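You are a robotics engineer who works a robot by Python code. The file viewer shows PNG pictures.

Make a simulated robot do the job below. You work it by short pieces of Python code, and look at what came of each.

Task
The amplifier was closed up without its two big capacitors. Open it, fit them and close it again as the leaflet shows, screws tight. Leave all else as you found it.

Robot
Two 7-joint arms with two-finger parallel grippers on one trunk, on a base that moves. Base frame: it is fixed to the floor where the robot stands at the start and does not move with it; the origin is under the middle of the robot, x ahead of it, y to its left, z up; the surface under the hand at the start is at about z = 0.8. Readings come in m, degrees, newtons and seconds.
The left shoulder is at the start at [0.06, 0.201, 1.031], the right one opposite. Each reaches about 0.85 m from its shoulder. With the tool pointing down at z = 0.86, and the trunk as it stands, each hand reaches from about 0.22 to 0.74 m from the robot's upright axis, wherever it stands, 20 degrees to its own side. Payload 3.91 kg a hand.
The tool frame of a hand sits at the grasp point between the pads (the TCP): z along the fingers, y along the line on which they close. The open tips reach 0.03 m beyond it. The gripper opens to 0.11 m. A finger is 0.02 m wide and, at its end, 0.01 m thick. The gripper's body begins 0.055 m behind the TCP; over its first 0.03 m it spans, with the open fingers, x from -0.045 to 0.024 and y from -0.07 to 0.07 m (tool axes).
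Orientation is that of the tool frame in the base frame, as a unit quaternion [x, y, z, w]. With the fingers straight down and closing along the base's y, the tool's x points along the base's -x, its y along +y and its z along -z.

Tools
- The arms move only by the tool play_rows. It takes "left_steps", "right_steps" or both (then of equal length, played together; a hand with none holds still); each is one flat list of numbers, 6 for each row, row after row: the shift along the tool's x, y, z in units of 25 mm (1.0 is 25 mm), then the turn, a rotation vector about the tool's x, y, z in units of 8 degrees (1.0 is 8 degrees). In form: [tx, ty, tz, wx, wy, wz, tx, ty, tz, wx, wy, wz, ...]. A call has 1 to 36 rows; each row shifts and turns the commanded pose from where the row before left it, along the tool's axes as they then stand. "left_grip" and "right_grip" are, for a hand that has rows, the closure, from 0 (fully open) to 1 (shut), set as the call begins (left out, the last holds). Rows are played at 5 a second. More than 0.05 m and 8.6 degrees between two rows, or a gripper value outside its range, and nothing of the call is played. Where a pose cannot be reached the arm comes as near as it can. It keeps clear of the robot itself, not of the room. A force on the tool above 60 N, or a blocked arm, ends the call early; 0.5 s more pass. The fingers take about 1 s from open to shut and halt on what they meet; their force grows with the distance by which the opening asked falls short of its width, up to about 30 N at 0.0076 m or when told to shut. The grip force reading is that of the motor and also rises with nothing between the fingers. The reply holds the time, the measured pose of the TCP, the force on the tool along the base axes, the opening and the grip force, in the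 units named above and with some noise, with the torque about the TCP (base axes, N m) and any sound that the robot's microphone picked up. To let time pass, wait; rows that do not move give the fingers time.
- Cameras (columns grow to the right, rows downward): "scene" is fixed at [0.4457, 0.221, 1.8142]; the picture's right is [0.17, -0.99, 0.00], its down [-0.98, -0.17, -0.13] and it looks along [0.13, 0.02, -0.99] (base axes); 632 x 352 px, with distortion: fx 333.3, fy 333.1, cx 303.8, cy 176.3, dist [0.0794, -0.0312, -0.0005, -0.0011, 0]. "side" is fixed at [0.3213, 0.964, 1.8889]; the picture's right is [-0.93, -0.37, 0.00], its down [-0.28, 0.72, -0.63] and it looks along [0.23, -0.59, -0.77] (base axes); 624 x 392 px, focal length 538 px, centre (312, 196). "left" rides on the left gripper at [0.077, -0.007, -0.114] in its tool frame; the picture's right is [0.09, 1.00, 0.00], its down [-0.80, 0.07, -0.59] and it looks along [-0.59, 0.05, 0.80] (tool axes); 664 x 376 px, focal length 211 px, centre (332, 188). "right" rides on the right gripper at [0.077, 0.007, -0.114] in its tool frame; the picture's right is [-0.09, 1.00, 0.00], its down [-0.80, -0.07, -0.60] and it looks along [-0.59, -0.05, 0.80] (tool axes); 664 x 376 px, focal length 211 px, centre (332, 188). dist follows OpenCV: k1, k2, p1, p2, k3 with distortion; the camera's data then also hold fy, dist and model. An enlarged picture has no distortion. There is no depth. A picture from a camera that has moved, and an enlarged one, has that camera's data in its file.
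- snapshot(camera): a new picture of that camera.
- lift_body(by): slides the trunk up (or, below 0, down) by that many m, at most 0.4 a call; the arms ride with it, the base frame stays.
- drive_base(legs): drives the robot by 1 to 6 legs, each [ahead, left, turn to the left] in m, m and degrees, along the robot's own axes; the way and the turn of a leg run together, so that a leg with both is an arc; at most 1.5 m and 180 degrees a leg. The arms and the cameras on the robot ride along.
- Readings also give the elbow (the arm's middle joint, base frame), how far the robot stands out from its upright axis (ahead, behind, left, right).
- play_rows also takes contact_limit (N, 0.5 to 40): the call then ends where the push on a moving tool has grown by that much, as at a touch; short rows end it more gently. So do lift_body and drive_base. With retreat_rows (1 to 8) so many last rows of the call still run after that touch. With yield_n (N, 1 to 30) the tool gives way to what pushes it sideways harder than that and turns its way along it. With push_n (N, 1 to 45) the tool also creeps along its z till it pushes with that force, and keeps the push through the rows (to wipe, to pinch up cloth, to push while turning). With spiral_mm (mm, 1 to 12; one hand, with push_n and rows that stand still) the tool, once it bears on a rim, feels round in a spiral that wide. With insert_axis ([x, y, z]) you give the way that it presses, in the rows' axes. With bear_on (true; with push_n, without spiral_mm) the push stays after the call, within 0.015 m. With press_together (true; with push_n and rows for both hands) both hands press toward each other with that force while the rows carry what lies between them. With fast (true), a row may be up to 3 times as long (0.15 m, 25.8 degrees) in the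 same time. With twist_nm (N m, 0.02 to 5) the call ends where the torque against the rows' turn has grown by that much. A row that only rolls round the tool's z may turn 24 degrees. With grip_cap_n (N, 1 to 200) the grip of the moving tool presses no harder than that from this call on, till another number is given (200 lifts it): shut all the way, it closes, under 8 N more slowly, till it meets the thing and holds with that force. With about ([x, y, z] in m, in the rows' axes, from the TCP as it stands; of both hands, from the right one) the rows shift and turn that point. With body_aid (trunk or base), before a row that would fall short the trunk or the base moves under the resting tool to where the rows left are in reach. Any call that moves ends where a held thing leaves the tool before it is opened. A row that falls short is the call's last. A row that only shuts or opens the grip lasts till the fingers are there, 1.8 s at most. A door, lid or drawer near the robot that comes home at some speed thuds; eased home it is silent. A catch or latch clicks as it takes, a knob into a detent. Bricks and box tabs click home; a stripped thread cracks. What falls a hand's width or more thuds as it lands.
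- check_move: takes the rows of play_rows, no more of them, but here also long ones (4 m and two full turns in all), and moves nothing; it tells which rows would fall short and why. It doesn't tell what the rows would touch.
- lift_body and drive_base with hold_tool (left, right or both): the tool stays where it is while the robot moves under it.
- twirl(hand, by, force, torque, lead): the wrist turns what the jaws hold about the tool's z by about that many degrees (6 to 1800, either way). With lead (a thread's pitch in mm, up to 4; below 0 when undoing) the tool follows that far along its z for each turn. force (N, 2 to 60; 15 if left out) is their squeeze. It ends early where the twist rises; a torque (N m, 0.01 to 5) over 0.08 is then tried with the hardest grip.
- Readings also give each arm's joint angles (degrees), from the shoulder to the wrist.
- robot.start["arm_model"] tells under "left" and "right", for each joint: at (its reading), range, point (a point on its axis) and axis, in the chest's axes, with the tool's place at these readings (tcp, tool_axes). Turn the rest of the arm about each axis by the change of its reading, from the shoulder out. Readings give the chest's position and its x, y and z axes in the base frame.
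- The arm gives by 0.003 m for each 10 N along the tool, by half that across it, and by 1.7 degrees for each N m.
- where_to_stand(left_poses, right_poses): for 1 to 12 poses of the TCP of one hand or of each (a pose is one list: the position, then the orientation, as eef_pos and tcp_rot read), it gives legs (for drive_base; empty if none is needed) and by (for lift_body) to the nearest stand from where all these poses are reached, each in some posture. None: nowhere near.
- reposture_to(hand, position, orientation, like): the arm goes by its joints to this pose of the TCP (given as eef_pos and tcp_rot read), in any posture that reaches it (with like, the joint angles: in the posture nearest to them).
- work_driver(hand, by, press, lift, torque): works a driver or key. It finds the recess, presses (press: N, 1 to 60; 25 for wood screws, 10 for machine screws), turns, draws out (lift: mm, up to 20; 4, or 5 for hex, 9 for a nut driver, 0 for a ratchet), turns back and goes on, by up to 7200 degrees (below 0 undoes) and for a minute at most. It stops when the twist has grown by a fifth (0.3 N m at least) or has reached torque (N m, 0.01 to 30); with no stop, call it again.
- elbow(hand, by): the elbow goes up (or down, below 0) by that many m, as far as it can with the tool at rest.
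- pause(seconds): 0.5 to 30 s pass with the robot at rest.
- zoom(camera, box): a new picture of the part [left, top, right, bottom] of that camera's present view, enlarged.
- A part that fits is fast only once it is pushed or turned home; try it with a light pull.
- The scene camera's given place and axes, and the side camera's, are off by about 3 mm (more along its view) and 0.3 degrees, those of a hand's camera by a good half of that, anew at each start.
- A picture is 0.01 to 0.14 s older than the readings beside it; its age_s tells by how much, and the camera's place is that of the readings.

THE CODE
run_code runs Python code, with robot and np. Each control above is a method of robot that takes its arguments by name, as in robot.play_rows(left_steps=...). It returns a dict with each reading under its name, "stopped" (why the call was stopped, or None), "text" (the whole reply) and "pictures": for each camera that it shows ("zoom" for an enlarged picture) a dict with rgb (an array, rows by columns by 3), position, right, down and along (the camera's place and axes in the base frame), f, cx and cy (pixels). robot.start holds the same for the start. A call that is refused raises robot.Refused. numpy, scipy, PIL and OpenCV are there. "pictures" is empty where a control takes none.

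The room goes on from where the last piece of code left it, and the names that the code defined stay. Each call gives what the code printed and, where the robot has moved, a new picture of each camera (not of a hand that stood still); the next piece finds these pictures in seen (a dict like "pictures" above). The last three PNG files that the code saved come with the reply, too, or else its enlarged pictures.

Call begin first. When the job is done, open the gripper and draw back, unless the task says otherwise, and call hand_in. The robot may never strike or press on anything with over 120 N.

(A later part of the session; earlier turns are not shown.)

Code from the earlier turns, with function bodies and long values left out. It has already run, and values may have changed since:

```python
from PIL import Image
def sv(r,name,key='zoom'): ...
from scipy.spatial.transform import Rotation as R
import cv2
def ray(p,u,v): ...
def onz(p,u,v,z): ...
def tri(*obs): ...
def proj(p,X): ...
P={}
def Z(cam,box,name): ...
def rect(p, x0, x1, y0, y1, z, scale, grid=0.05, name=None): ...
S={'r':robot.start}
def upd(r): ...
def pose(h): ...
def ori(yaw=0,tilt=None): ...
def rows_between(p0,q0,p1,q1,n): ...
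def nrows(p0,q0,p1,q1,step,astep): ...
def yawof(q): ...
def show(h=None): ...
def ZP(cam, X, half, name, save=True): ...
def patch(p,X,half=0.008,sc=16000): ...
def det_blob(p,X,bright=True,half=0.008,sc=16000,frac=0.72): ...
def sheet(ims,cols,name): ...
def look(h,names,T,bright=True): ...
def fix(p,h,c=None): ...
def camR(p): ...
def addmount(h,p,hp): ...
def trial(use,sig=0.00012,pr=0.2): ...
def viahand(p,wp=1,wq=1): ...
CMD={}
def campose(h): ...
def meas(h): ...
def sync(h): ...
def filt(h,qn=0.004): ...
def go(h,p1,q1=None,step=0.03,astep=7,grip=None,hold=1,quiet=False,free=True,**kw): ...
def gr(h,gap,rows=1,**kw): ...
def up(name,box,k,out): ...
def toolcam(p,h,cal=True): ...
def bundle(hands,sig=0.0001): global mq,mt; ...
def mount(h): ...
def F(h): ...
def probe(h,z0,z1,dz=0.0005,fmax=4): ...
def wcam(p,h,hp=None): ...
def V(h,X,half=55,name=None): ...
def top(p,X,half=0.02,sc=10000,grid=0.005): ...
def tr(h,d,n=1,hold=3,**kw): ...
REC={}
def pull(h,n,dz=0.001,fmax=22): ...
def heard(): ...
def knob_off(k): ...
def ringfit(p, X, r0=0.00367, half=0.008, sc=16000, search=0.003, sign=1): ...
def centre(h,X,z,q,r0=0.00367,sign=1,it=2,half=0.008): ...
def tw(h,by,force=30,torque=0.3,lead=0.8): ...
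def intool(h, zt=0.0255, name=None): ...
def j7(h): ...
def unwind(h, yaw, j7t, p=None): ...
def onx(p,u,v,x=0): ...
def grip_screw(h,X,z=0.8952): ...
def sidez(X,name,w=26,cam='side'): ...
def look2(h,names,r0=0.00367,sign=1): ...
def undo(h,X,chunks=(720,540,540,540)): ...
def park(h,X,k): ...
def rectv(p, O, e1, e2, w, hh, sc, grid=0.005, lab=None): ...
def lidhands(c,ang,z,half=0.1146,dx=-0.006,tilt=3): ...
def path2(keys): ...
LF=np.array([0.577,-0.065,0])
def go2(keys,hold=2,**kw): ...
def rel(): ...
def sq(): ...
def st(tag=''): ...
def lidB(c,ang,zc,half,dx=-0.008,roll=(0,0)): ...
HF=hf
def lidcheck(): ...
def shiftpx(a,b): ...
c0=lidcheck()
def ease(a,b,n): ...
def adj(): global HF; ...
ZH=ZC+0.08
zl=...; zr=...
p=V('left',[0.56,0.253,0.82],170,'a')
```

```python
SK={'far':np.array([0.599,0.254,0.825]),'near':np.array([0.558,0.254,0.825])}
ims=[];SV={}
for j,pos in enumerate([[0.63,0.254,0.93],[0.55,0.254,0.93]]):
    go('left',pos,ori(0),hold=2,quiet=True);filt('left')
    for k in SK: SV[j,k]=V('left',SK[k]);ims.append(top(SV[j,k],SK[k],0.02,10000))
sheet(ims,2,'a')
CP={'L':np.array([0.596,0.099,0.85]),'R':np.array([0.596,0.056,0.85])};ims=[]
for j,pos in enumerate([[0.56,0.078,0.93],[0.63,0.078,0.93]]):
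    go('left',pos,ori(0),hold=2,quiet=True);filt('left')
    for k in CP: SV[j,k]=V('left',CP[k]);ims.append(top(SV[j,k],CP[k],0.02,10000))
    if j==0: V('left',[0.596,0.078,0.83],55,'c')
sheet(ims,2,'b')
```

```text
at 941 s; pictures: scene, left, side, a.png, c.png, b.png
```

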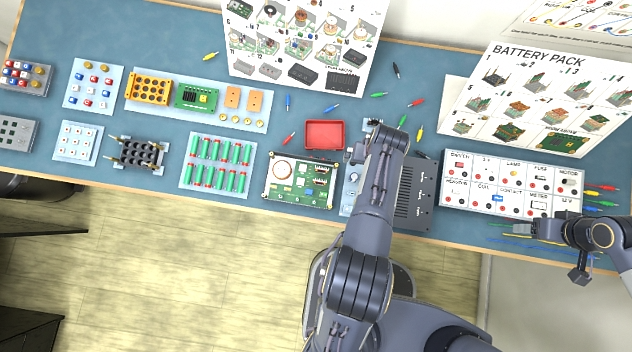

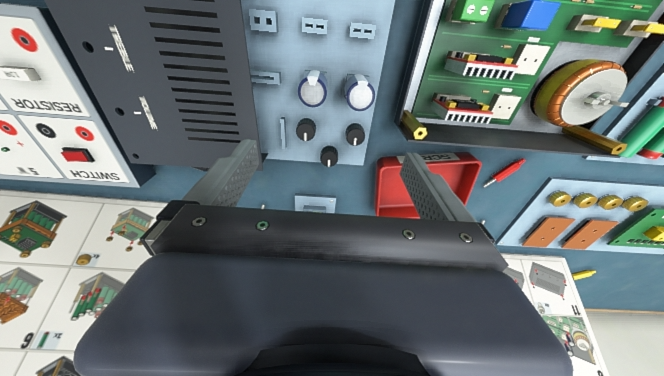

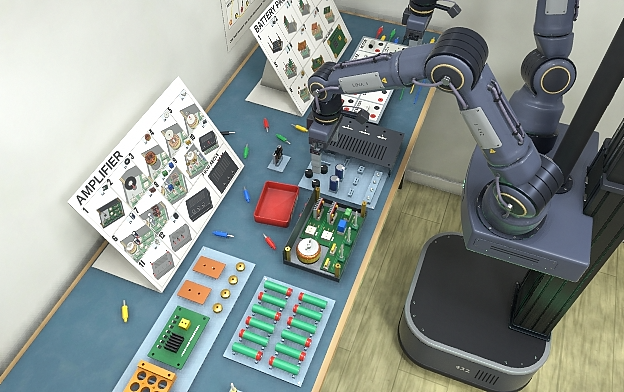

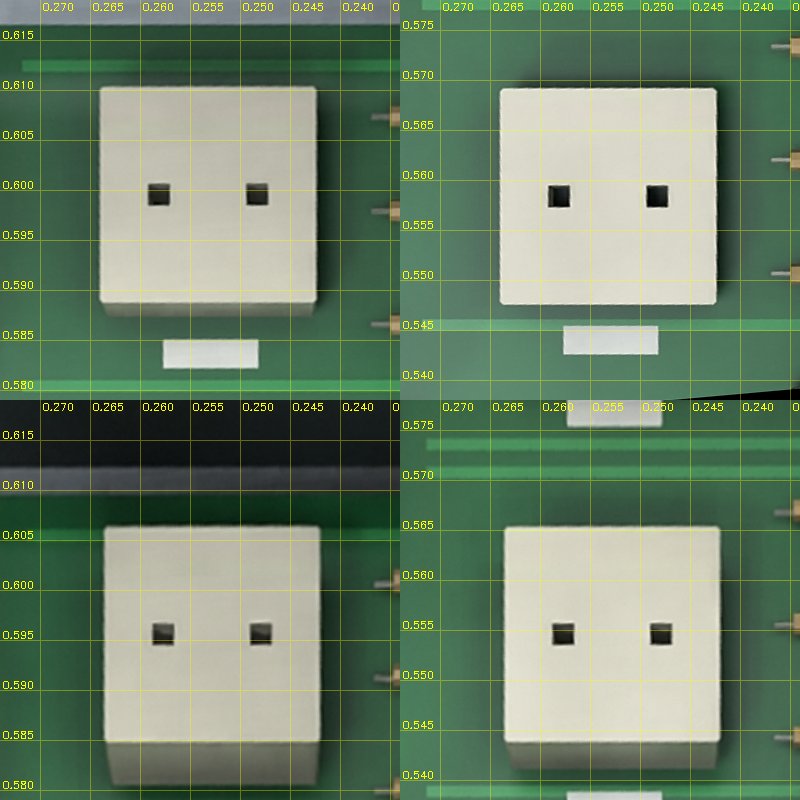

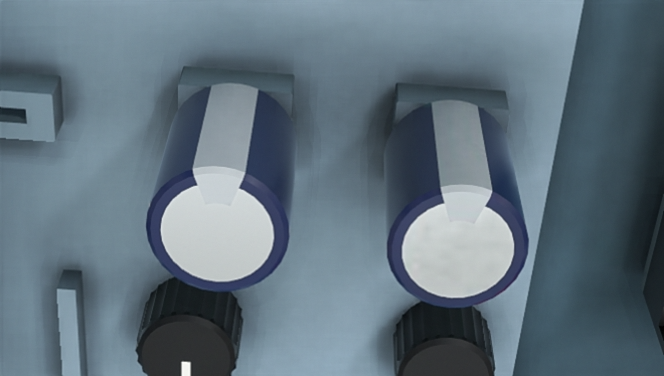

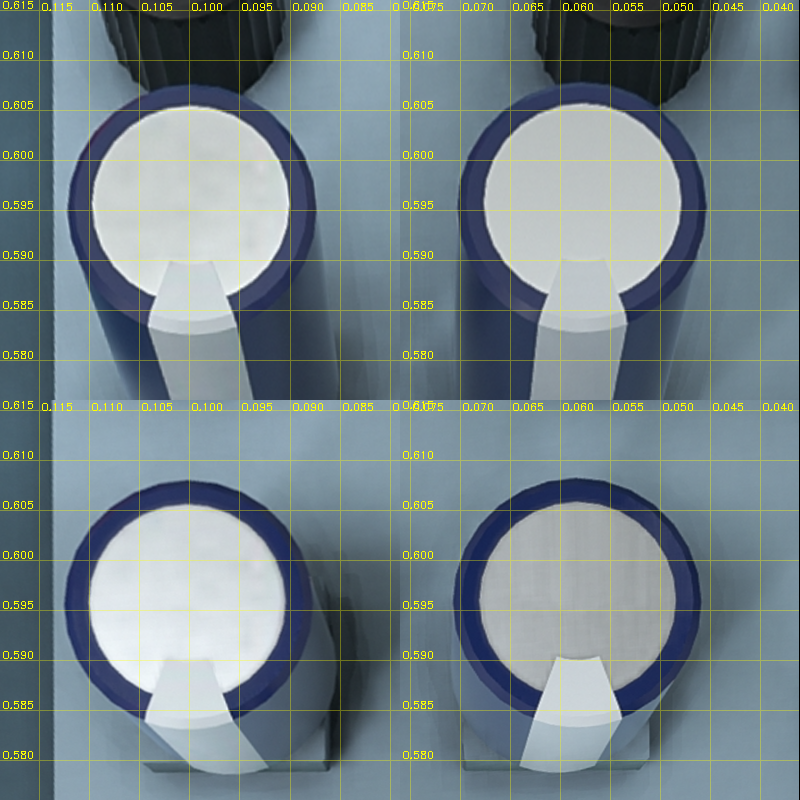

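```python
for k,a,b in [('far',(0.5996,0.2532),(0.5956,0.2528)),('near',(0.5584,0.2532),(0.5546,0.2528))]:
    X,e=tri((SV[0,k],*proj(SV[0,k],[*a,0.825])),(SV[1,k],*proj(SV[1,k],[*b,0.825])));SK[k]=X;print(k,X,e)
CP={'L':np.array([0.5958,0.1001,0.850]),'R':np.array([0.5958,0.0581,0.850])}
def capfit(h,X):
    W,im,r,s=ringfit(V(h,X),X,0.0098,half=0.016,sc=10000,search=0.003);print('cap',W,round(r*1e3,2),round(s,1));return W,im
gr('left',0.034)
go('left',[0.5958,0.1001,0.92],ori(0));go('left',[0.5958,0.1001,0.89],ori(0),hold=2)
W,im=capfit('left',CP['L']);Image.fromarray(im).save('a.png');V('left',CP['L'],90,'b');
```

```text
far [0.6021 0.2533 0.8134] [0.2, 0.2]
near [0.5587 0.2533 0.814 ] [0.2, 0.2]
left [0.5936 0.1007 0.9211] ypr [-0.1  0.1 -0.1] F [-0.2, -0.1, 0.0] T [0.01, -0.02, 0.01] gap 0.0337 gf 0.1 | t 943.4 
left [0.5948 0.0999 0.8898] ypr [ 0.  -0.1  0. ] F [0.5, 0.8, 0.0] T [0.07, -0.02, -0.02] gap 0.0337 gf 0.1 | t 944.3 
cap [0.5976 0.1007 0.85  ] 9.85 14.1
at 944 s; pictures: scene, left, side, a.png, b.png
```

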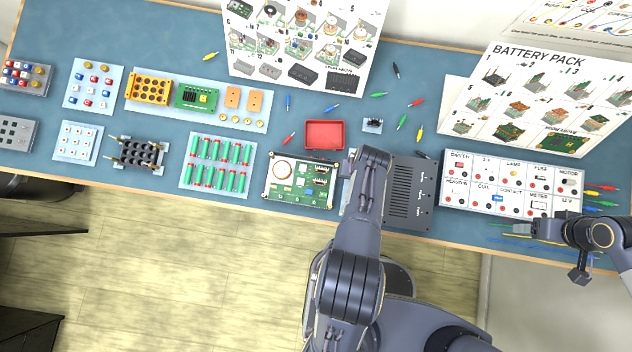

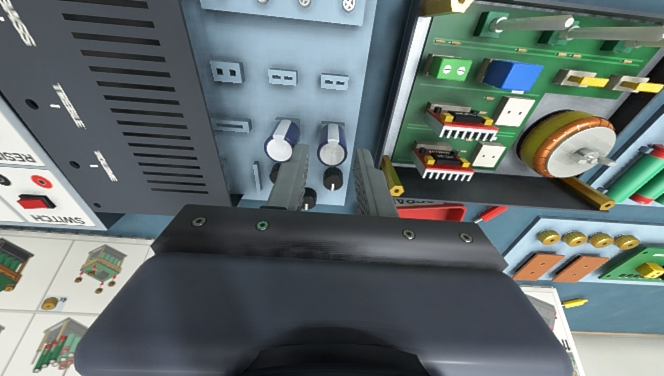

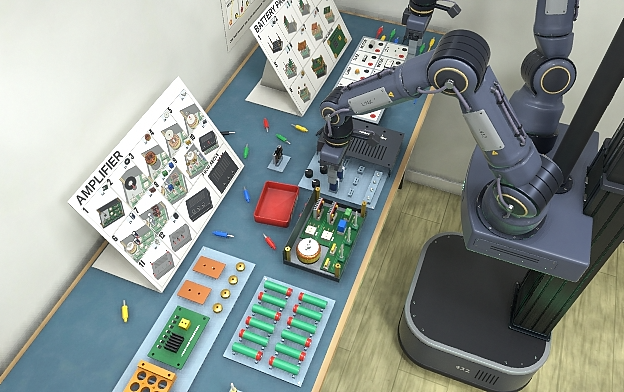

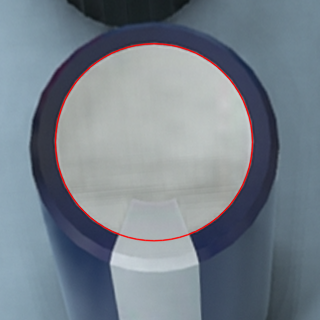

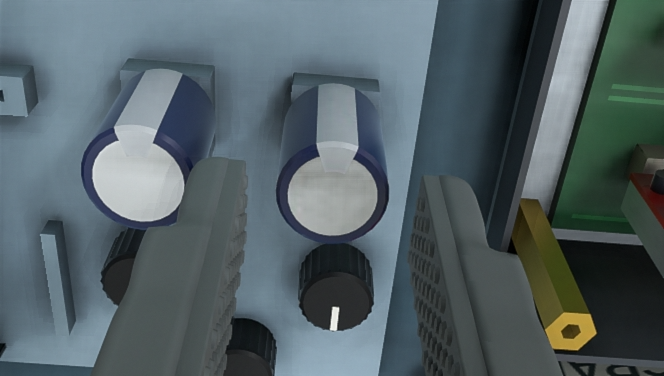

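```python
gr('left',0.031)
go('left',[W[0],W[1],0.883],ori(0),hold=2,free=False);W,im=capfit('left',W)
r=go('left',[W[0],W[1],0.8636],step=0.003,contact_limit=4,free=False)
if not r['stopped']:
    gr('left',0,4);show('left');REC['capL_grip']=CMD['left'];V('left',W,55,'a');REC['capL_view']=P['a']
    pull('left',6,fmax=15)
```

```text
left [0.5965 0.0993 0.8814] ypr [0. 0. 0.] F [0.4, -0.8, 0.0] T [-0.03, -0.01, -0.02] gap 0.0309 gf 0.0 | t 945.9 
cap [0.5977 0.1017 0.85  ] 9.9 13.4
left [0.5973 0.1018 0.8652] ypr [0. 0. 0.] F [0.0, 0.0, -0.6] T [-0.02, 0.02, 0.0] gap 0.0309 gf 0.1 | t 947.7 
left [0.5967 0.0995 0.8642] ypr [0. 0. 0.] F [-0.1, 0.1, 0.3] T [0.02, 0.01, 0.0] gap 0.0237 gf 29.7 | t 949.1 
0.8646 [0.5967 0.0995 0.8642] [ 0.   0.2 -0.3] 0.0237 []
0.8656 [0.5979 0.1002 0.8667] [ 0.1  0.6 -0.5] 0.0237 []
0.8666 [0.5978 0.1009 0.8686] [-0.5  0.  -0.3] 0.0237 []
0.8676 [0.5977 0.1007 0.8689] [-0.4  0.5 -0.5] 0.0237 []
0.8686 [0.597  0.1016 0.8693] [-0.8  0.2  0.2] 0.0237 []
0.8696 [0.5972 0.1001 0.8713] [-0.2  0.2 -0.2] 0.0237 []
at 955 s; pictures: scene, left, side, a.png
```

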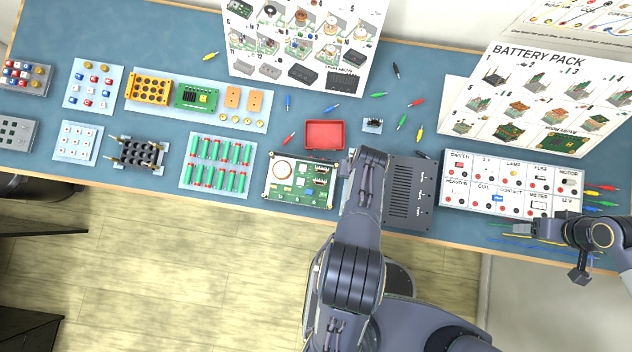

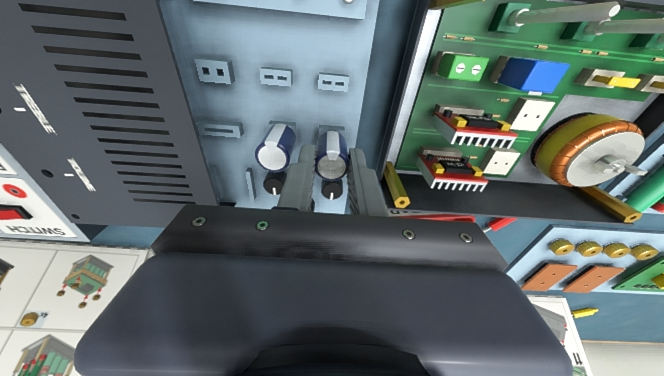

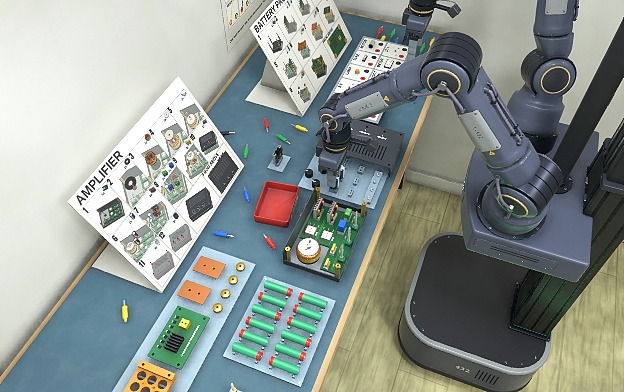

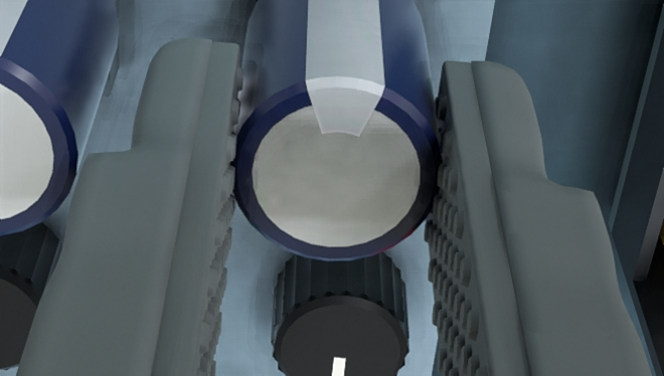

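```python
tr('left',[0,0,0.012],n=4,contact_limit=5,hold=0);tr('left',[0,0,0.025],n=4,hold=3)
c=CMD['left'][0];print(c)
p=V('left',[c[0],c[1],0.8153],55,'a');Image.fromarray(top(p,[c[0],c[1],0.8153],0.02,12000,0.005)).save('b.png')
REC['capL_src']=(p,CMD['left'])
go('left',[c[0],c[1],0.95]);go('left',[0.6021,0.2533,0.95],ori(0))
sidez(CMD['left'][0]-[0,0,0.04],'c',30);
```

```text
[0.5977 0.1017 0.9066]
left [0.5967 0.101  0.9514] ypr [ 0.1  0.  -0.1] F [-0.1, 0.0, -0.4] T [0.0, 0.03, -0.01] gap 0.0237 gf 30.1 | t 958.0 
left [0.6007 0.2539 0.9527] ypr [ 0.1 -0.1 -0.1] F [0.1, -0.3, -0.8] T [-0.03, 0.0, 0.0] gap 0.0237 gf 30.0 | t 959.8
at 960 s; pictures: scene, left, side, a.png, b.png, c.png
```

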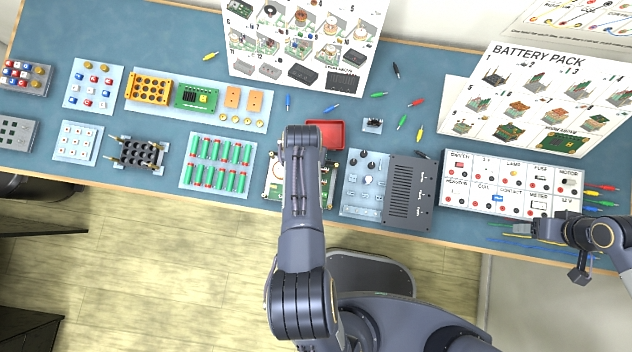

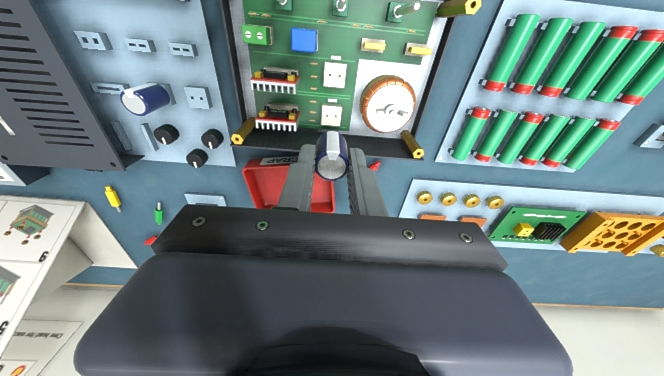

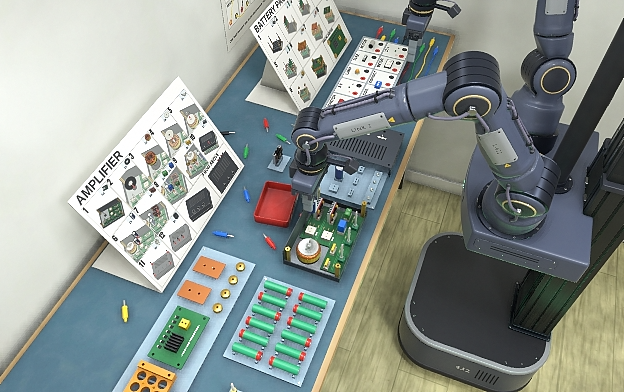

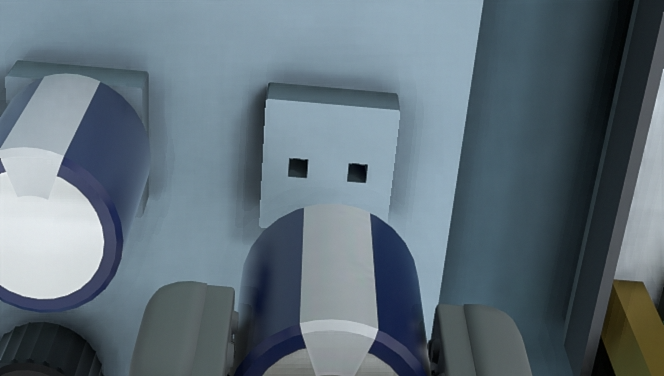

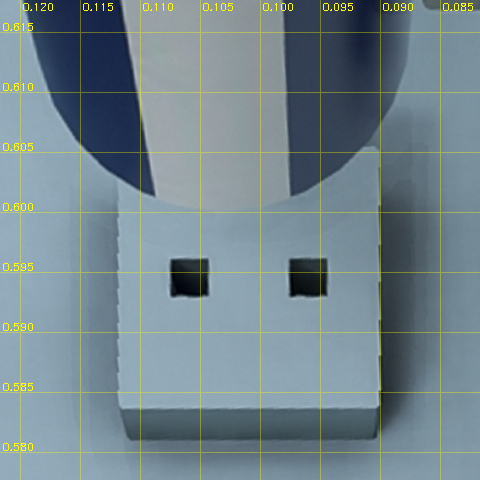

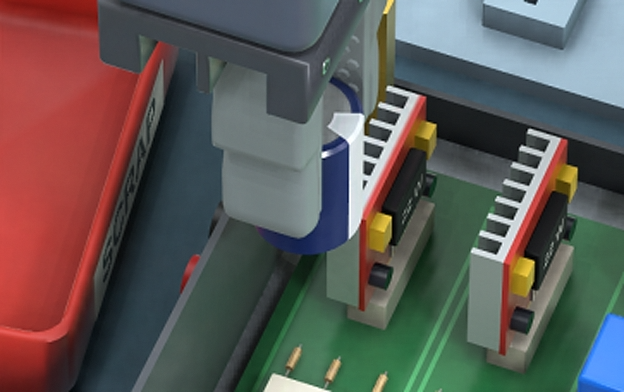

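```python
go('left',[0.58,0.20,1.0],ori(0),hold=2)
qs=R.from_euler('x',75,degrees=True)*ori(90)
print(qs.apply([0,0,1]),qs.apply([0.077,0,-0.114]))
go('right',[0.56,-0.12,1.04],ori(45),grip=0,quiet=True)
go('right',[0.58,0.07,1.02],qs,hold=2);filt('right',0.1)
c=CMD['left'][0]
p=V('right',c-[0,0,0.035],55,'a');Image.fromarray(rectv(p,[c[0]-0.025,c[1],c[2]-0.07],[1,0,0],[0,0,1],0.05,0.07,12000,0.0025)).save('b.png');print(c,p['position'])
```

```text
left [0.5789 0.1991 1.0012] ypr [ 0.1 -0.1 -0.1] F [0.2, 0.0, -0.2] T [0.01, -0.03, 0.0] gap 0.0237 gf 29.7 | t 960.9 
[ 0.      0.9659 -0.2588] [-0.     -0.13   -0.0449]
right [0.5804 0.0693 1.0207] ypr [ 90.8 -74.8  -0.9] F [-0.6, -0.2, 0.5] T [0.03, -0.03, 0.0] gap 0.11 gf 0.0 | t 966.8 
[0.5798 0.1999 1.0003] [ 0.5745 -0.0587  0.9745]
at 967 s; pictures: scene, right, left, side, a.png, b.png
```

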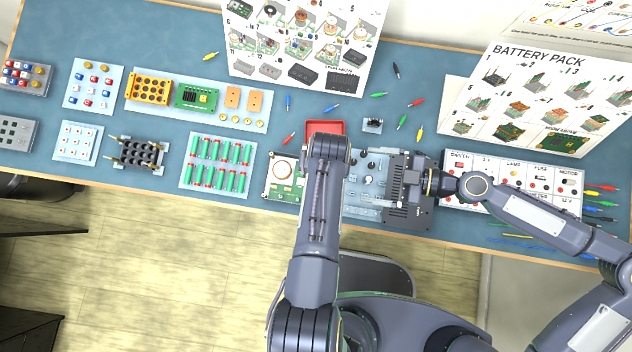

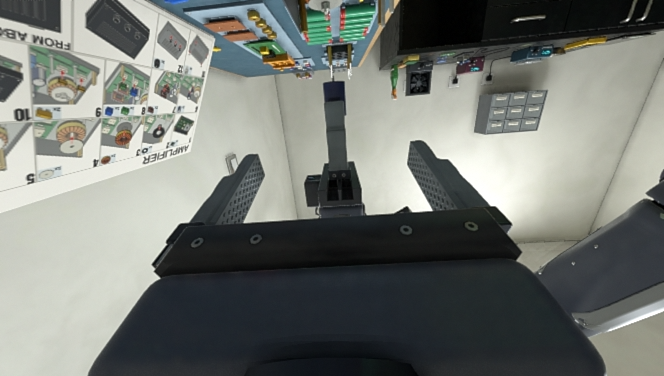

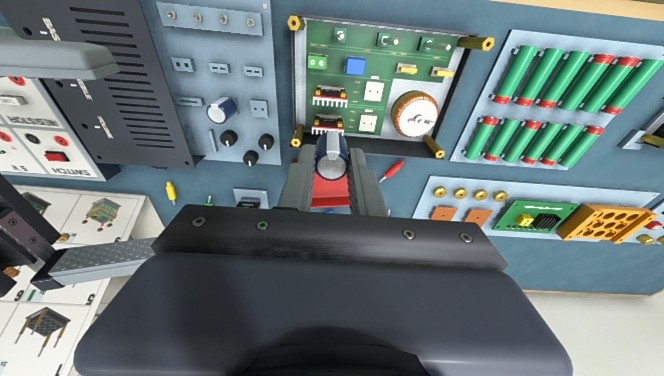

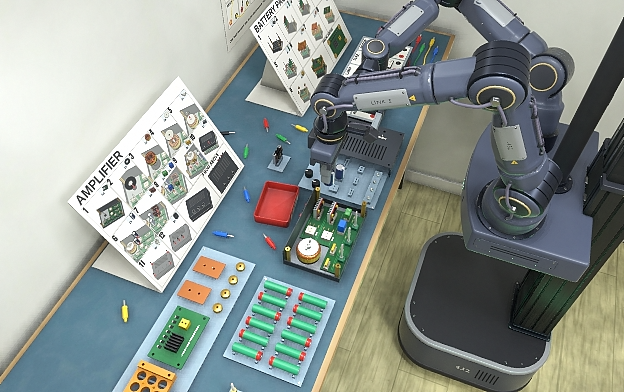

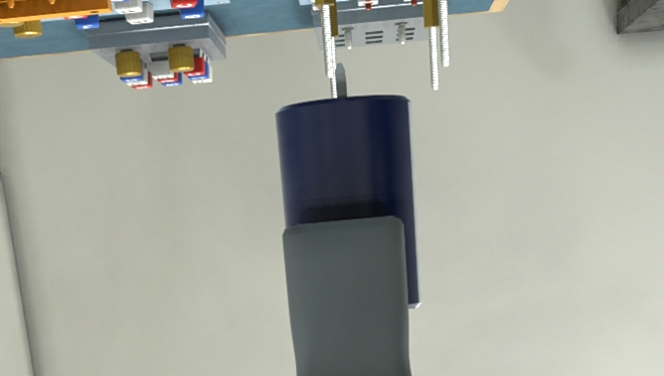

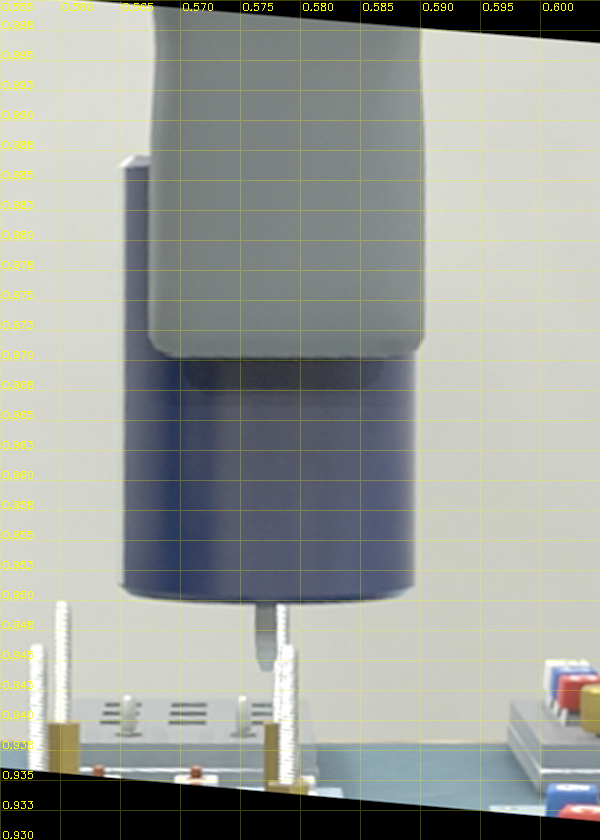

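```python
go('right',[0.56,-0.12,1.04],ori(45),quiet=True);go('right',[0.52,-0.3,1.0],ori(0),quiet=True)
def cap_in_tool(h,zt=0.0135):
    c,q=CMD[h];X=c+q.apply([0,0,zt]);W,im=capfit(h,X);d=q.inv().apply(W-c);print('cap in tool',np.round(d*1e3,2));return d,im
d,im=cap_in_tool('left')
def holes(h,X,half=0.012):
    p=V(h,X);sc=16000;im=patch(p,X,half,sc);g=cv2.GaussianBlur(im.astype(np.float32).mean(2),(0,0),1.2)
    med=np.median(g[int(half*sc)-40:int(half*sc)+40,int(half*sc)-30:int(half*sc)+30]);m=(g<0.62*med).astype(np.uint8)
    n,lab,stt,cen=cv2.connectedComponentsWithStats(m);out=[];im=im.copy()
    for i in range(1,n):
        x,y,w,hh,a=stt[i]
        if 22<w<62 and 22<hh<62 and a>0.7*w*hh:
            u,v=x+w/2-0.5,y+hh/2-0.5;out.append([X[0]+half-(v+.5)/sc,X[1]+half-(u+.5)/sc,X[2]]);cv2.rectangle(im,(x,y),(x+w-1,y+hh-1),(255,0,0),1)
    out=np.array(out)
    if len(out)==2:
        e=out[0]-out[1];e*=np.sign(e[1]);print('holes mid',out.mean(0),'spacing',round(np.linalg.norm(e)*1e3,2),'yaw',round(np.degrees(np.arctan2(-e[0],e[1])),2));return out.mean(0),im
    print('holes?',out);return None,im
ims=[im]
SK['far'][2]=SK['near'][2]=0.8137
for z in (0.95,0.925,0.905):
    go('left',[0.6035,0.2533,z],ori(0),hold=2,step=0.02);W,im=holes('left',SK['far']);ims.append(im)
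sheet(ims,4,'a');V('left',SK['far'],70,'b');
```

```text
cap [0.5781 0.1999 0.9868] 9.7 13.5
cap in tool [ 1.68 -0.05 13.5 ]
left [0.6033 0.2521 0.9517] ypr [ 0.1 -0.1 -0.1] F [-1.2, 0.6, -1.6] T [-0.01, -0.02, -0.04] gap 0.0237 gf 30.3 | t 974.1 
holes mid [0.6028 0.2545 0.8137] spacing 10.28 yaw 0.17
left [0.603  0.2518 0.9257] ypr [ 0.1  0.  -0.1] F [-0.5, -0.7, 0.1] T [-0.01, 0.02, 0.0] gap 0.0237 gf 30.2 | t 975.1 
holes mid [0.6033 0.2545 0.8137] spacing 10.28 yaw 0.17
left [0.6027 0.2538 0.9056] ypr [ 0.1 -0.1 -0.1] F [-0.1, -0.4, -0.9] T [0.02, 0.0, 0.01] gap 0.0237 gf 29.7 | t 976.0 
holes mid [0.6032 0.2538 0.8137] spacing 10.34 yaw 0.17
at 976 s; pictures: scene, right, left, side, a.png, b.png
```

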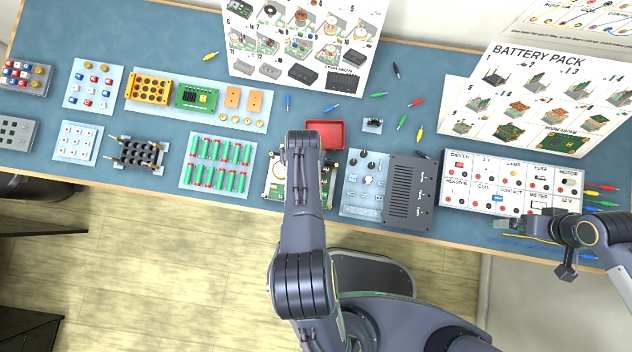

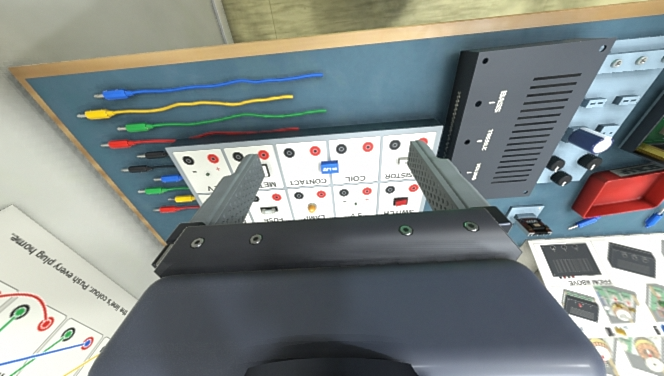

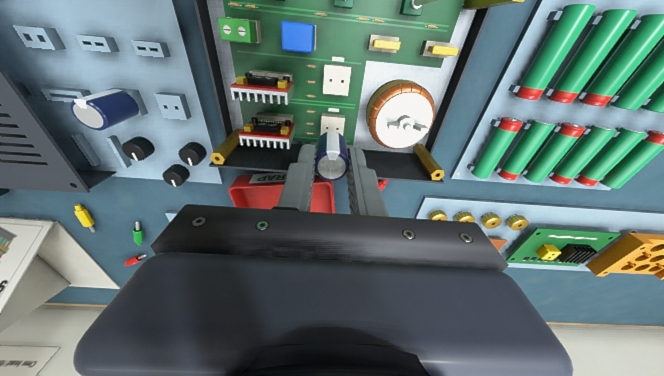

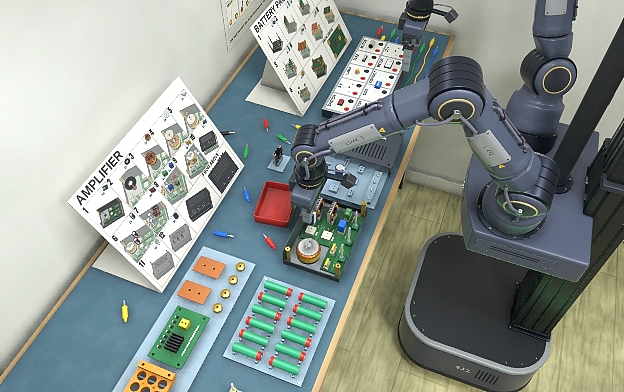

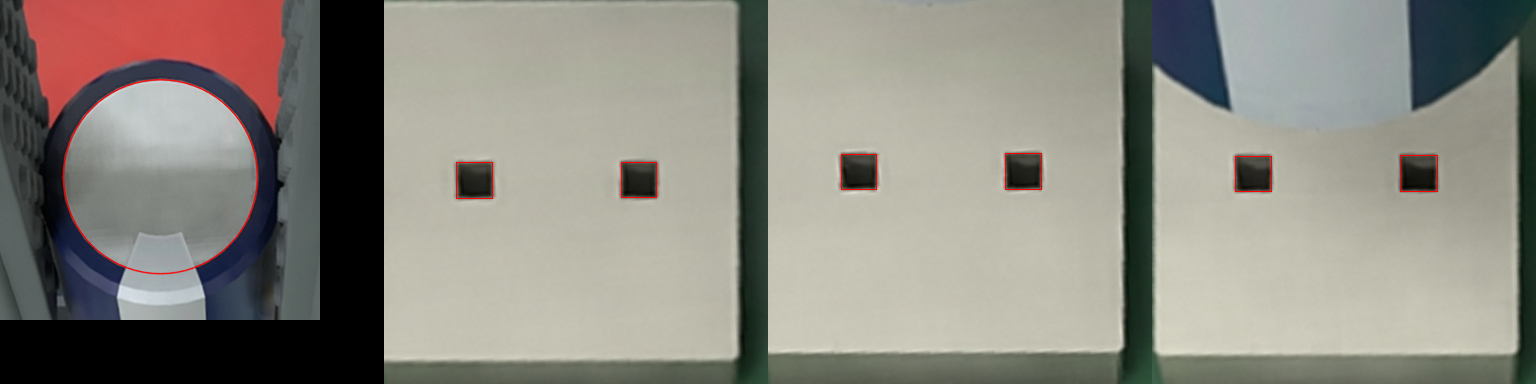

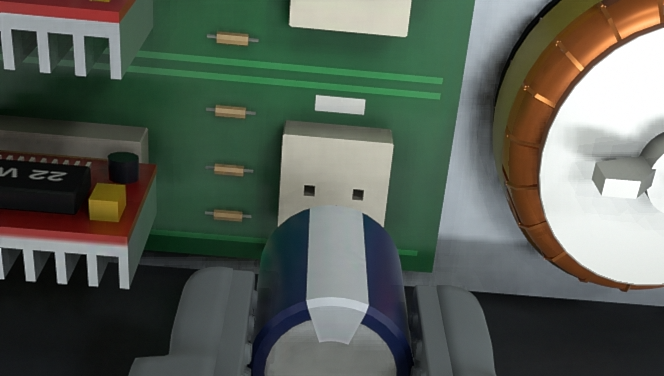

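```python
ZSK=0.8205;ZB=0.8135
def mark(h,Xs):
    X=np.array([Xs[0]-0.0145,Xs[1],ZB]);p=V(h,X);half=0.009;sc=16000;im=patch(p,X,half,sc);f=cv2.GaussianBlur(im.astype(np.float32),(0,0),1.2)
    m=((f[...,2]/(f[...,1]+1)>0.9)&(f.mean(2)>0.6*np.percentile(f.mean(2),97))).astype(np.uint8)
    n,lab,stt,cen=cv2.connectedComponentsWithStats(m);im=im.copy()
    for i in range(1,n):
        x,y,w,hh,a=stt[i]
        if 130<w<190 and 30<hh<70:
            u,v=cen[i];cv2.rectangle(im,(x,y),(x+w-1,y+hh-1),(255,0,0),1)
            W=np.array([X[0]+half-(v+.5)/sc,X[1]+half-(u+.5)/sc,ZB]);print('mark',W,'w',w/16,'h',hh/16);return W,im
    print('no mark');return None,im
SK['far']=np.array([0.6008,0.254,ZSK])
Wh,i0=holes('left',SK['far']);Wm,i1=mark('left',Wh);DM=Wh-Wm;print(DM);ims=[i0,i1]
off=np.array([0.0015,0,0]);tg=Wh+off
for z in (0.89,0.881,0.8795):
    go('left',[tg[0],tg[1],z],step=0.005,hold=2,free=False,contact_limit=3);Wm,im=mark('left',Wh);ims.append(im)
    if Wm is not None: tg=Wm+DM+off
print(tg,CMD['left'][0]);sheet(ims,5,'a');V('left',SK['far'],70,'b');
```

```text
holes mid [0.6007 0.2536 0.8205] spacing 9.97 yaw -0.0
mark [0.5852 0.2535 0.8135] w 10.0 h 3.0625
[0.0155 0.0001 0.007 ]
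left [0.6023 0.2529 0.8913] ypr [ 0.1 -0.1 -0.1] F [-0.3, -0.8, 0.1] T [-0.03, 0.01, -0.03] gap 0.0237 gf 29.4 | t 977.4 
mark [0.5852 0.2542 0.8135] w 10.0 h 3.125
left [0.6018 0.2545 0.8815] ypr [ 0.1 -0.1 -0.1] F [-0.6, 0.3, -0.6] T [0.01, -0.01, 0.05] gap 0.0237 gf 29.4 | t 978.4 
mark [0.5848 0.2532 0.8135] w 10.0 h 3.125
left [0.6008 0.2515 0.8805] ypr [ 0.1 -0.1 -0.1] F [-0.2, -0.4, -0.3] T [-0.03, 0.03, 0.02] gap 0.0237 gf 30.2 | t 979.2 
mark [0.585  0.2537 0.8135] w 9.9375 h 3.0625
[0.602  0.2538 0.8205] [0.6018 0.2534 0.8795]
at 979 s; pictures: scene, left, side, a.png, b.png
```

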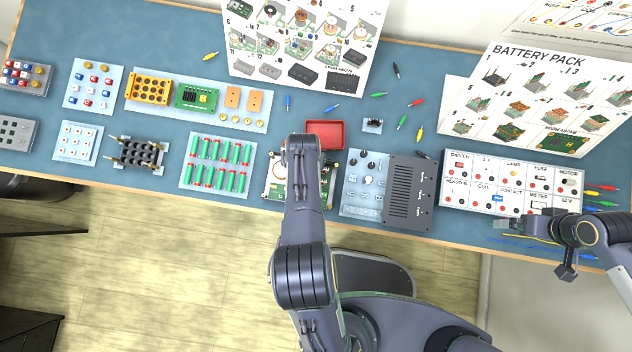

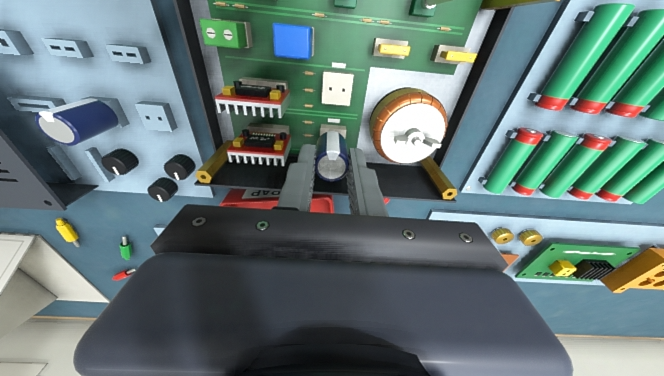

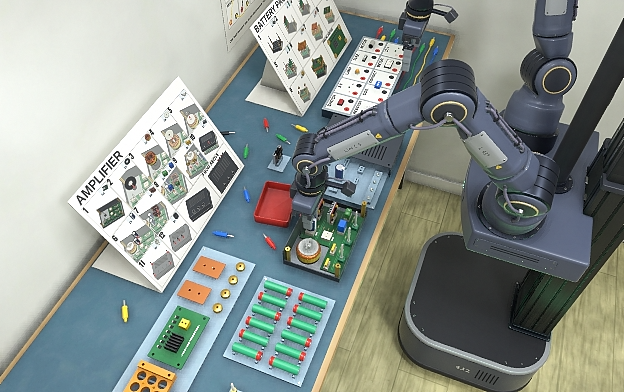

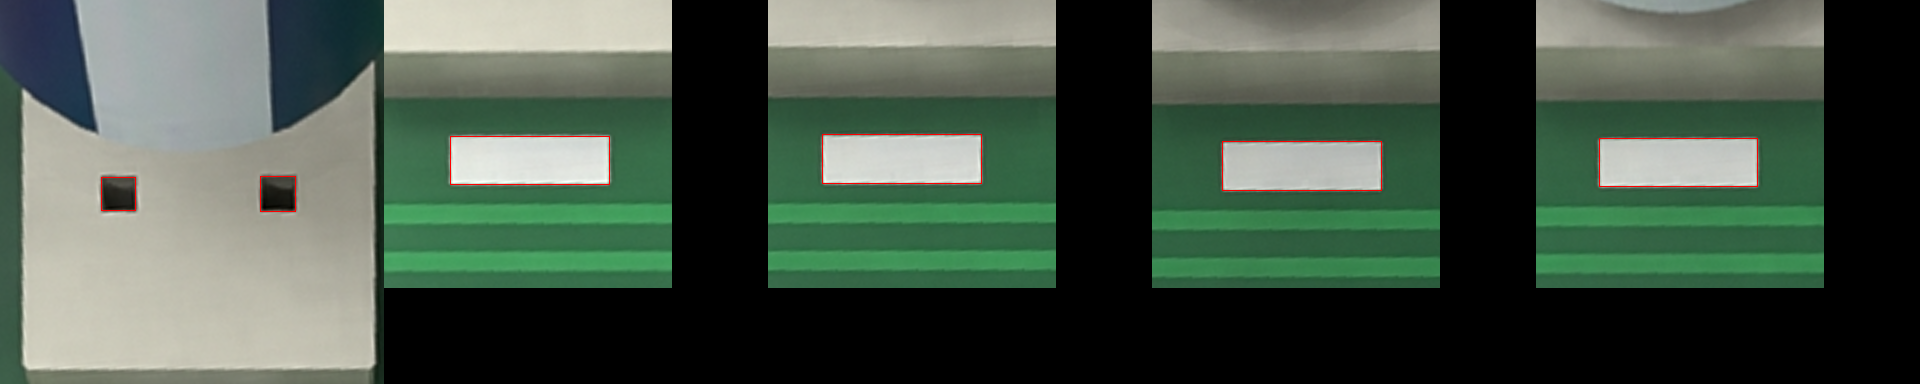

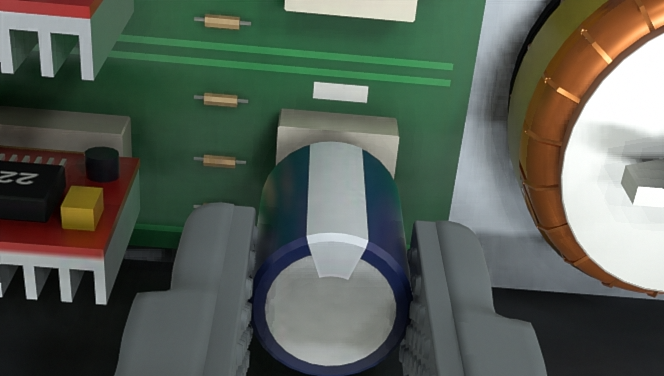

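```python
def stepdown(h,xy,z1,dz=0.001,fmax=5):
    z=CMD[h][0][2]
    while z>z1+1e-6:
        z-=dz;go(h,[xy[0],xy[1],z],hold=3,quiet=True,free=False);print(round(z,4),pose(h)[0],F(h),heard())
        if F(h)[2]>fmax or np.hypot(*F(h)[:2])>8 or S['r']['stopped']: break
stepdown('left',[0.6020,0.2537],0.868);V('left',SK['far'],70,'b');
```

```text
0.8785 [0.6005 0.2537 0.8779] [0.2 0.  0. ] []
0.8775 [0.6016 0.2532 0.8772] [1.8 0.4 0.5] []
0.8765 [0.6016 0.2532 0.8768] [ 0.3 -0.2  0.6] []
0.8755 [0.602  0.2543 0.8766] [ 0.9 -0.4  3.8] []
0.8745 [0.602  0.254  0.8762] [-1.9  2.   3.4] []
0.8735 [0.602  0.2541 0.8761] [0.4 0.2 4.6] []
0.8725 [0.602  0.2527 0.8756] [-0.8  1.6  5.9] []
at 986 s; pictures: scene, left, side, b.png
```

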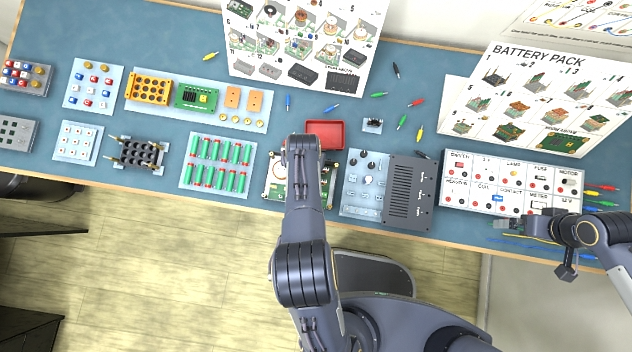

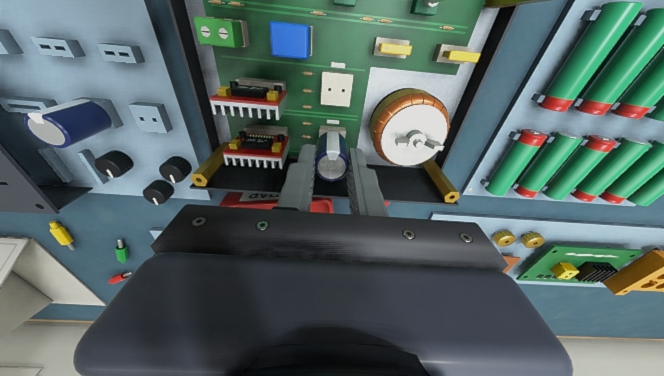

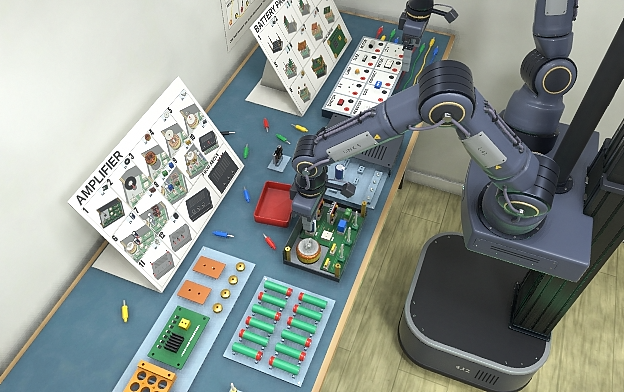

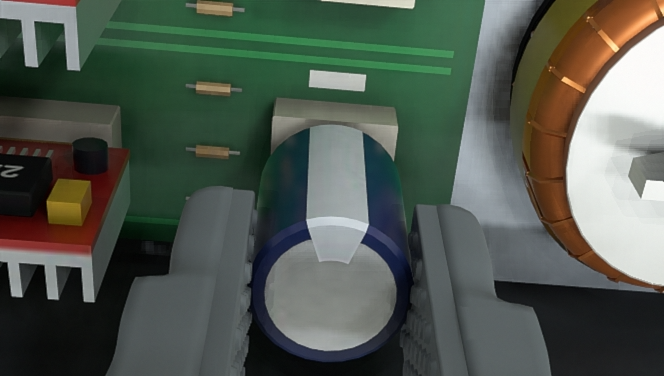

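```python
d,im=cap_in_tool('left')
Wm,im2=mark('left',Wh);print('target by mark',Wm+DM+off,'CMD',CMD['left'][0])
sheet([im,im2],2,'a');sidez([0.6,0.254,0.825],'b',22);print(S['r']['text'])
```

```text
cap [0.6003 0.2536 0.859 ] 9.75 13.8
cap in tool [ 1.68 -0.05 13.5 ]
mark [0.5937 0.2541 0.8135] w 9.6875 h 3.25
target by mark [0.6107 0.2542 0.8205] CMD [0.602  0.2537 0.8725]
time: 985.5
left_eef_pos: [0.602, 0.2527, 0.8756]
left_tcp_rot: [0.0, 1.0, 0.001, 0.001]
left_force: [-0.8, 1.6, 5.9]
left_mean force: [-0.43, 1.15, 5.98]
left_ft_torque: [0.06, 0.05, -0.01]
left_finger_gap: 0.0237
left_gripper_force: 29.8
left_joint angles: [0.2, 37.0, -20.5, 89.8, -9.5, 49.5, -10.5]
left_elbow: [0.3683, 0.2087, 1.2831]
right_eef_pos: [0.5191, -0.2994, 1.0006]
right_tcp_rot: [-0.004, 1.0, 0.002, 0.001]
right_force: [1.0, -0.3, 0.0]
right_mean force: [-0.35, 0.17, -0.39]
right_ft_torque: [0.02, 0.03, -0.02]
right_finger_gap: 0.11
right_gripper_force: 0.2
right_joint angles: [-20.7, 15.4, -15.4, 105.4, -17.8, 62.8, 14.0]
right_elbow: [0.2488, -0.37, 1.3478]
left joints allow a turn about the tool's z of: [190.0, -230.0]
trunk travel left (down, up): [-0.474, 0.116]
robot x, y, heading: [0.1044, -0.0853, -0.1]
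stands out: [0.548, 0.287, 0.395, 0.346]
chest position: [0.1052, -0.0861, 1.0298]
chest axes: [[1.0, 0.0015, -0.0015], [-0.0015, 1.0, -0.0001], [0.0015, 0.0001, 1.0]]
stops so far: 1
at 986 s; pictures: a.png, b.png
```

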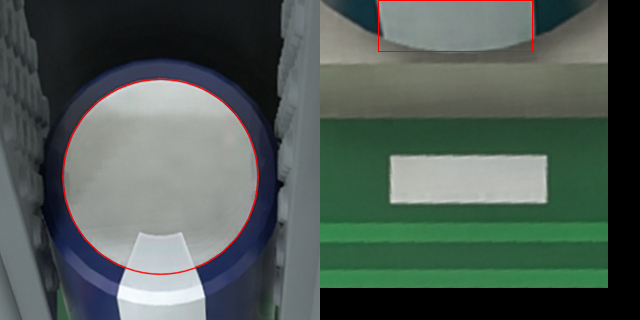

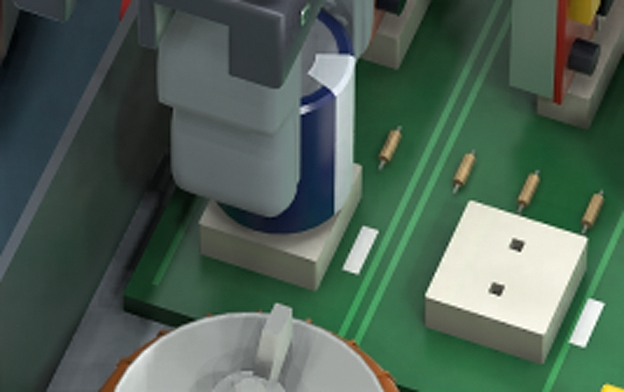

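```python
go('left',[0.6022,0.2535,0.8765],hold=2,free=False)
r=upd(robot.play_rows(left_steps=[0.0]*6*10,push_n=10,spiral_mm=2));sync('left')
L=r['text'].split('\n');i=[j for j,l in enumerate(L) if l.startswith('chest axes')][0];print(L[i+1:],r['stopped']);show('left')
d,im=cap_in_tool('left');V('left',SK['far'],70,'a');sidez([0.6,0.254,0.825],'b',22);
```

```text
left [0.6015 0.2525 0.8768] ypr [ 0.  -0.1  0. ] F [-0.8, 0.8, 0.1] T [0.04, -0.03, 0.0] gap 0.0237 gf 30.1 | t 986.2 
['stops so far: 1'] None
left [0.6032 0.2523 0.8726] ypr [0.5 0.2 0.1] F [0.3, 0.7, 7.4] T [0.09, 0.12, -0.06] gap 0.0237 gf 29.8 | t 1003.2 
cap [0.6013 0.2522 0.8595] 9.7 13.6
cap in tool [ 1.65 -0.06 13.51]
at 1003 s; pictures: scene, side, a.png, b.png
```

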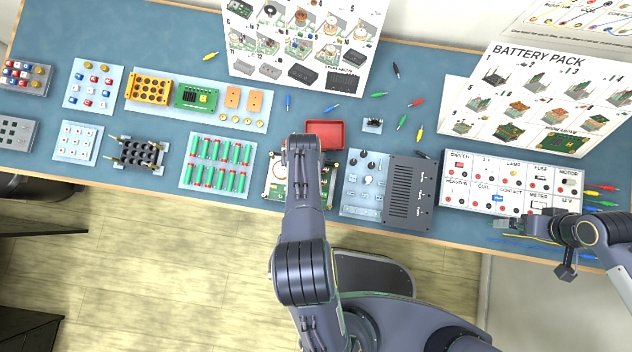

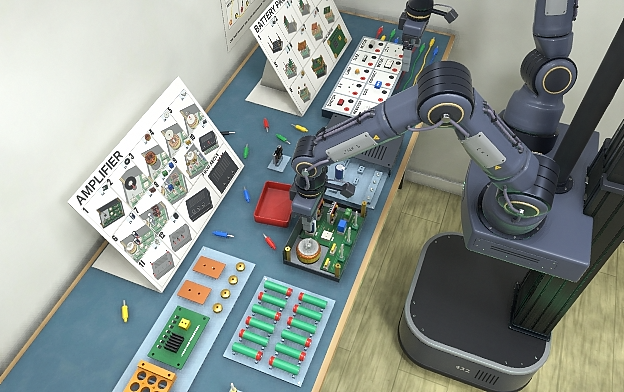

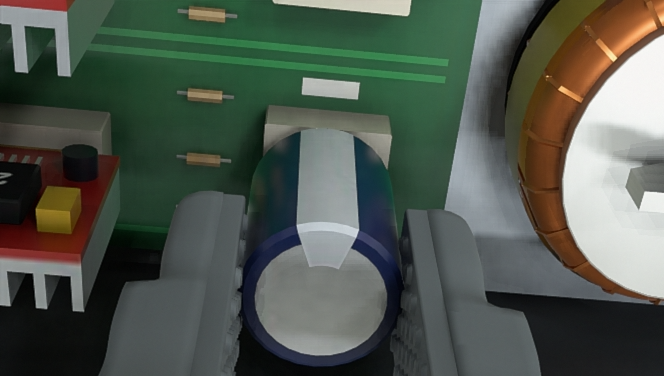

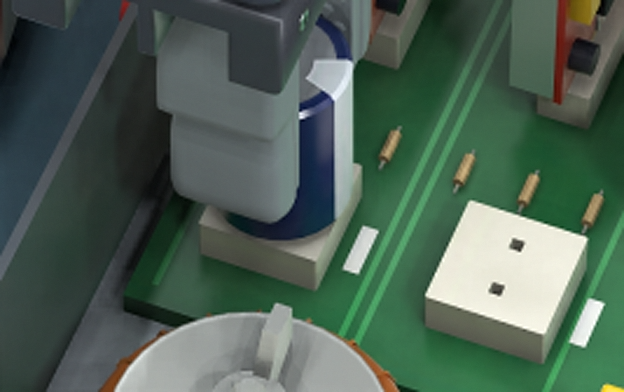

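```python
c=CMD['left'][0];print(S['r']['text'][-600:])
stepdown('left',[c[0],c[1]],0.862,fmax=20);V('left',SK['far'],70,'a');sidez([0.6,0.254,0.825],'b',22);
```

```text
03, -0.06]
right_ft_torque: [-0.02, 0.01, 0.0]
right_finger_gap: 0.11
right_gripper_force: 0.1
right_joint angles: [-20.8, 15.5, -15.5, 105.3, -17.8, 62.9, 14.5]
right_elbow: [0.2489, -0.3689, 1.3471]
left joints allow a turn about the tool's z of: [190.0, -230.0]
the left tool went since the first touch: [0.0003, 0.0002, -0.0023]
trunk travel left (down, up): [-0.474, 0.116]
robot x, y, heading: [0.1044, -0.0853, -0.1]
stands out: [0.549, 0.287, 0.395, 0.346]
chest position: [0.1051, -0.0862, 1.0298]
chest axes: [[1.0, 0.0014, -0.0014], [-0.0014, 1.0, 0.0], [0.0014, 0.0, 1.0]]
stops so far: 1
0.872 [0.6033 0.2522 0.8725] [-1.3  0.9 11.6] []
0.871 [0.6039 0.2529 0.8711] [-1.5  1.5 10.8] ['heard: snap']
0.87 [0.6039 0.2529 0.8706] [-2.1  1.3 10. ] []
0.869 [0.6016 0.2525 0.8714] [-2.8  1.7 10.6] []
0.868 [0.6016 0.2525 0.8713] [-3.   1.8 18.1] []
0.867 [0.6016 0.2525 0.8713] [-3.8  1.7 15.6] []
OFF by 0.0055
0.866 [0.6016 0.2525 0.8713] [-4.3  2.  17.7] []
0.865 [0.602  0.2526 0.8694] [-7.   1.1 28.3] []
at 1010 s; pictures: scene, left, side, a.png, b.png
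```

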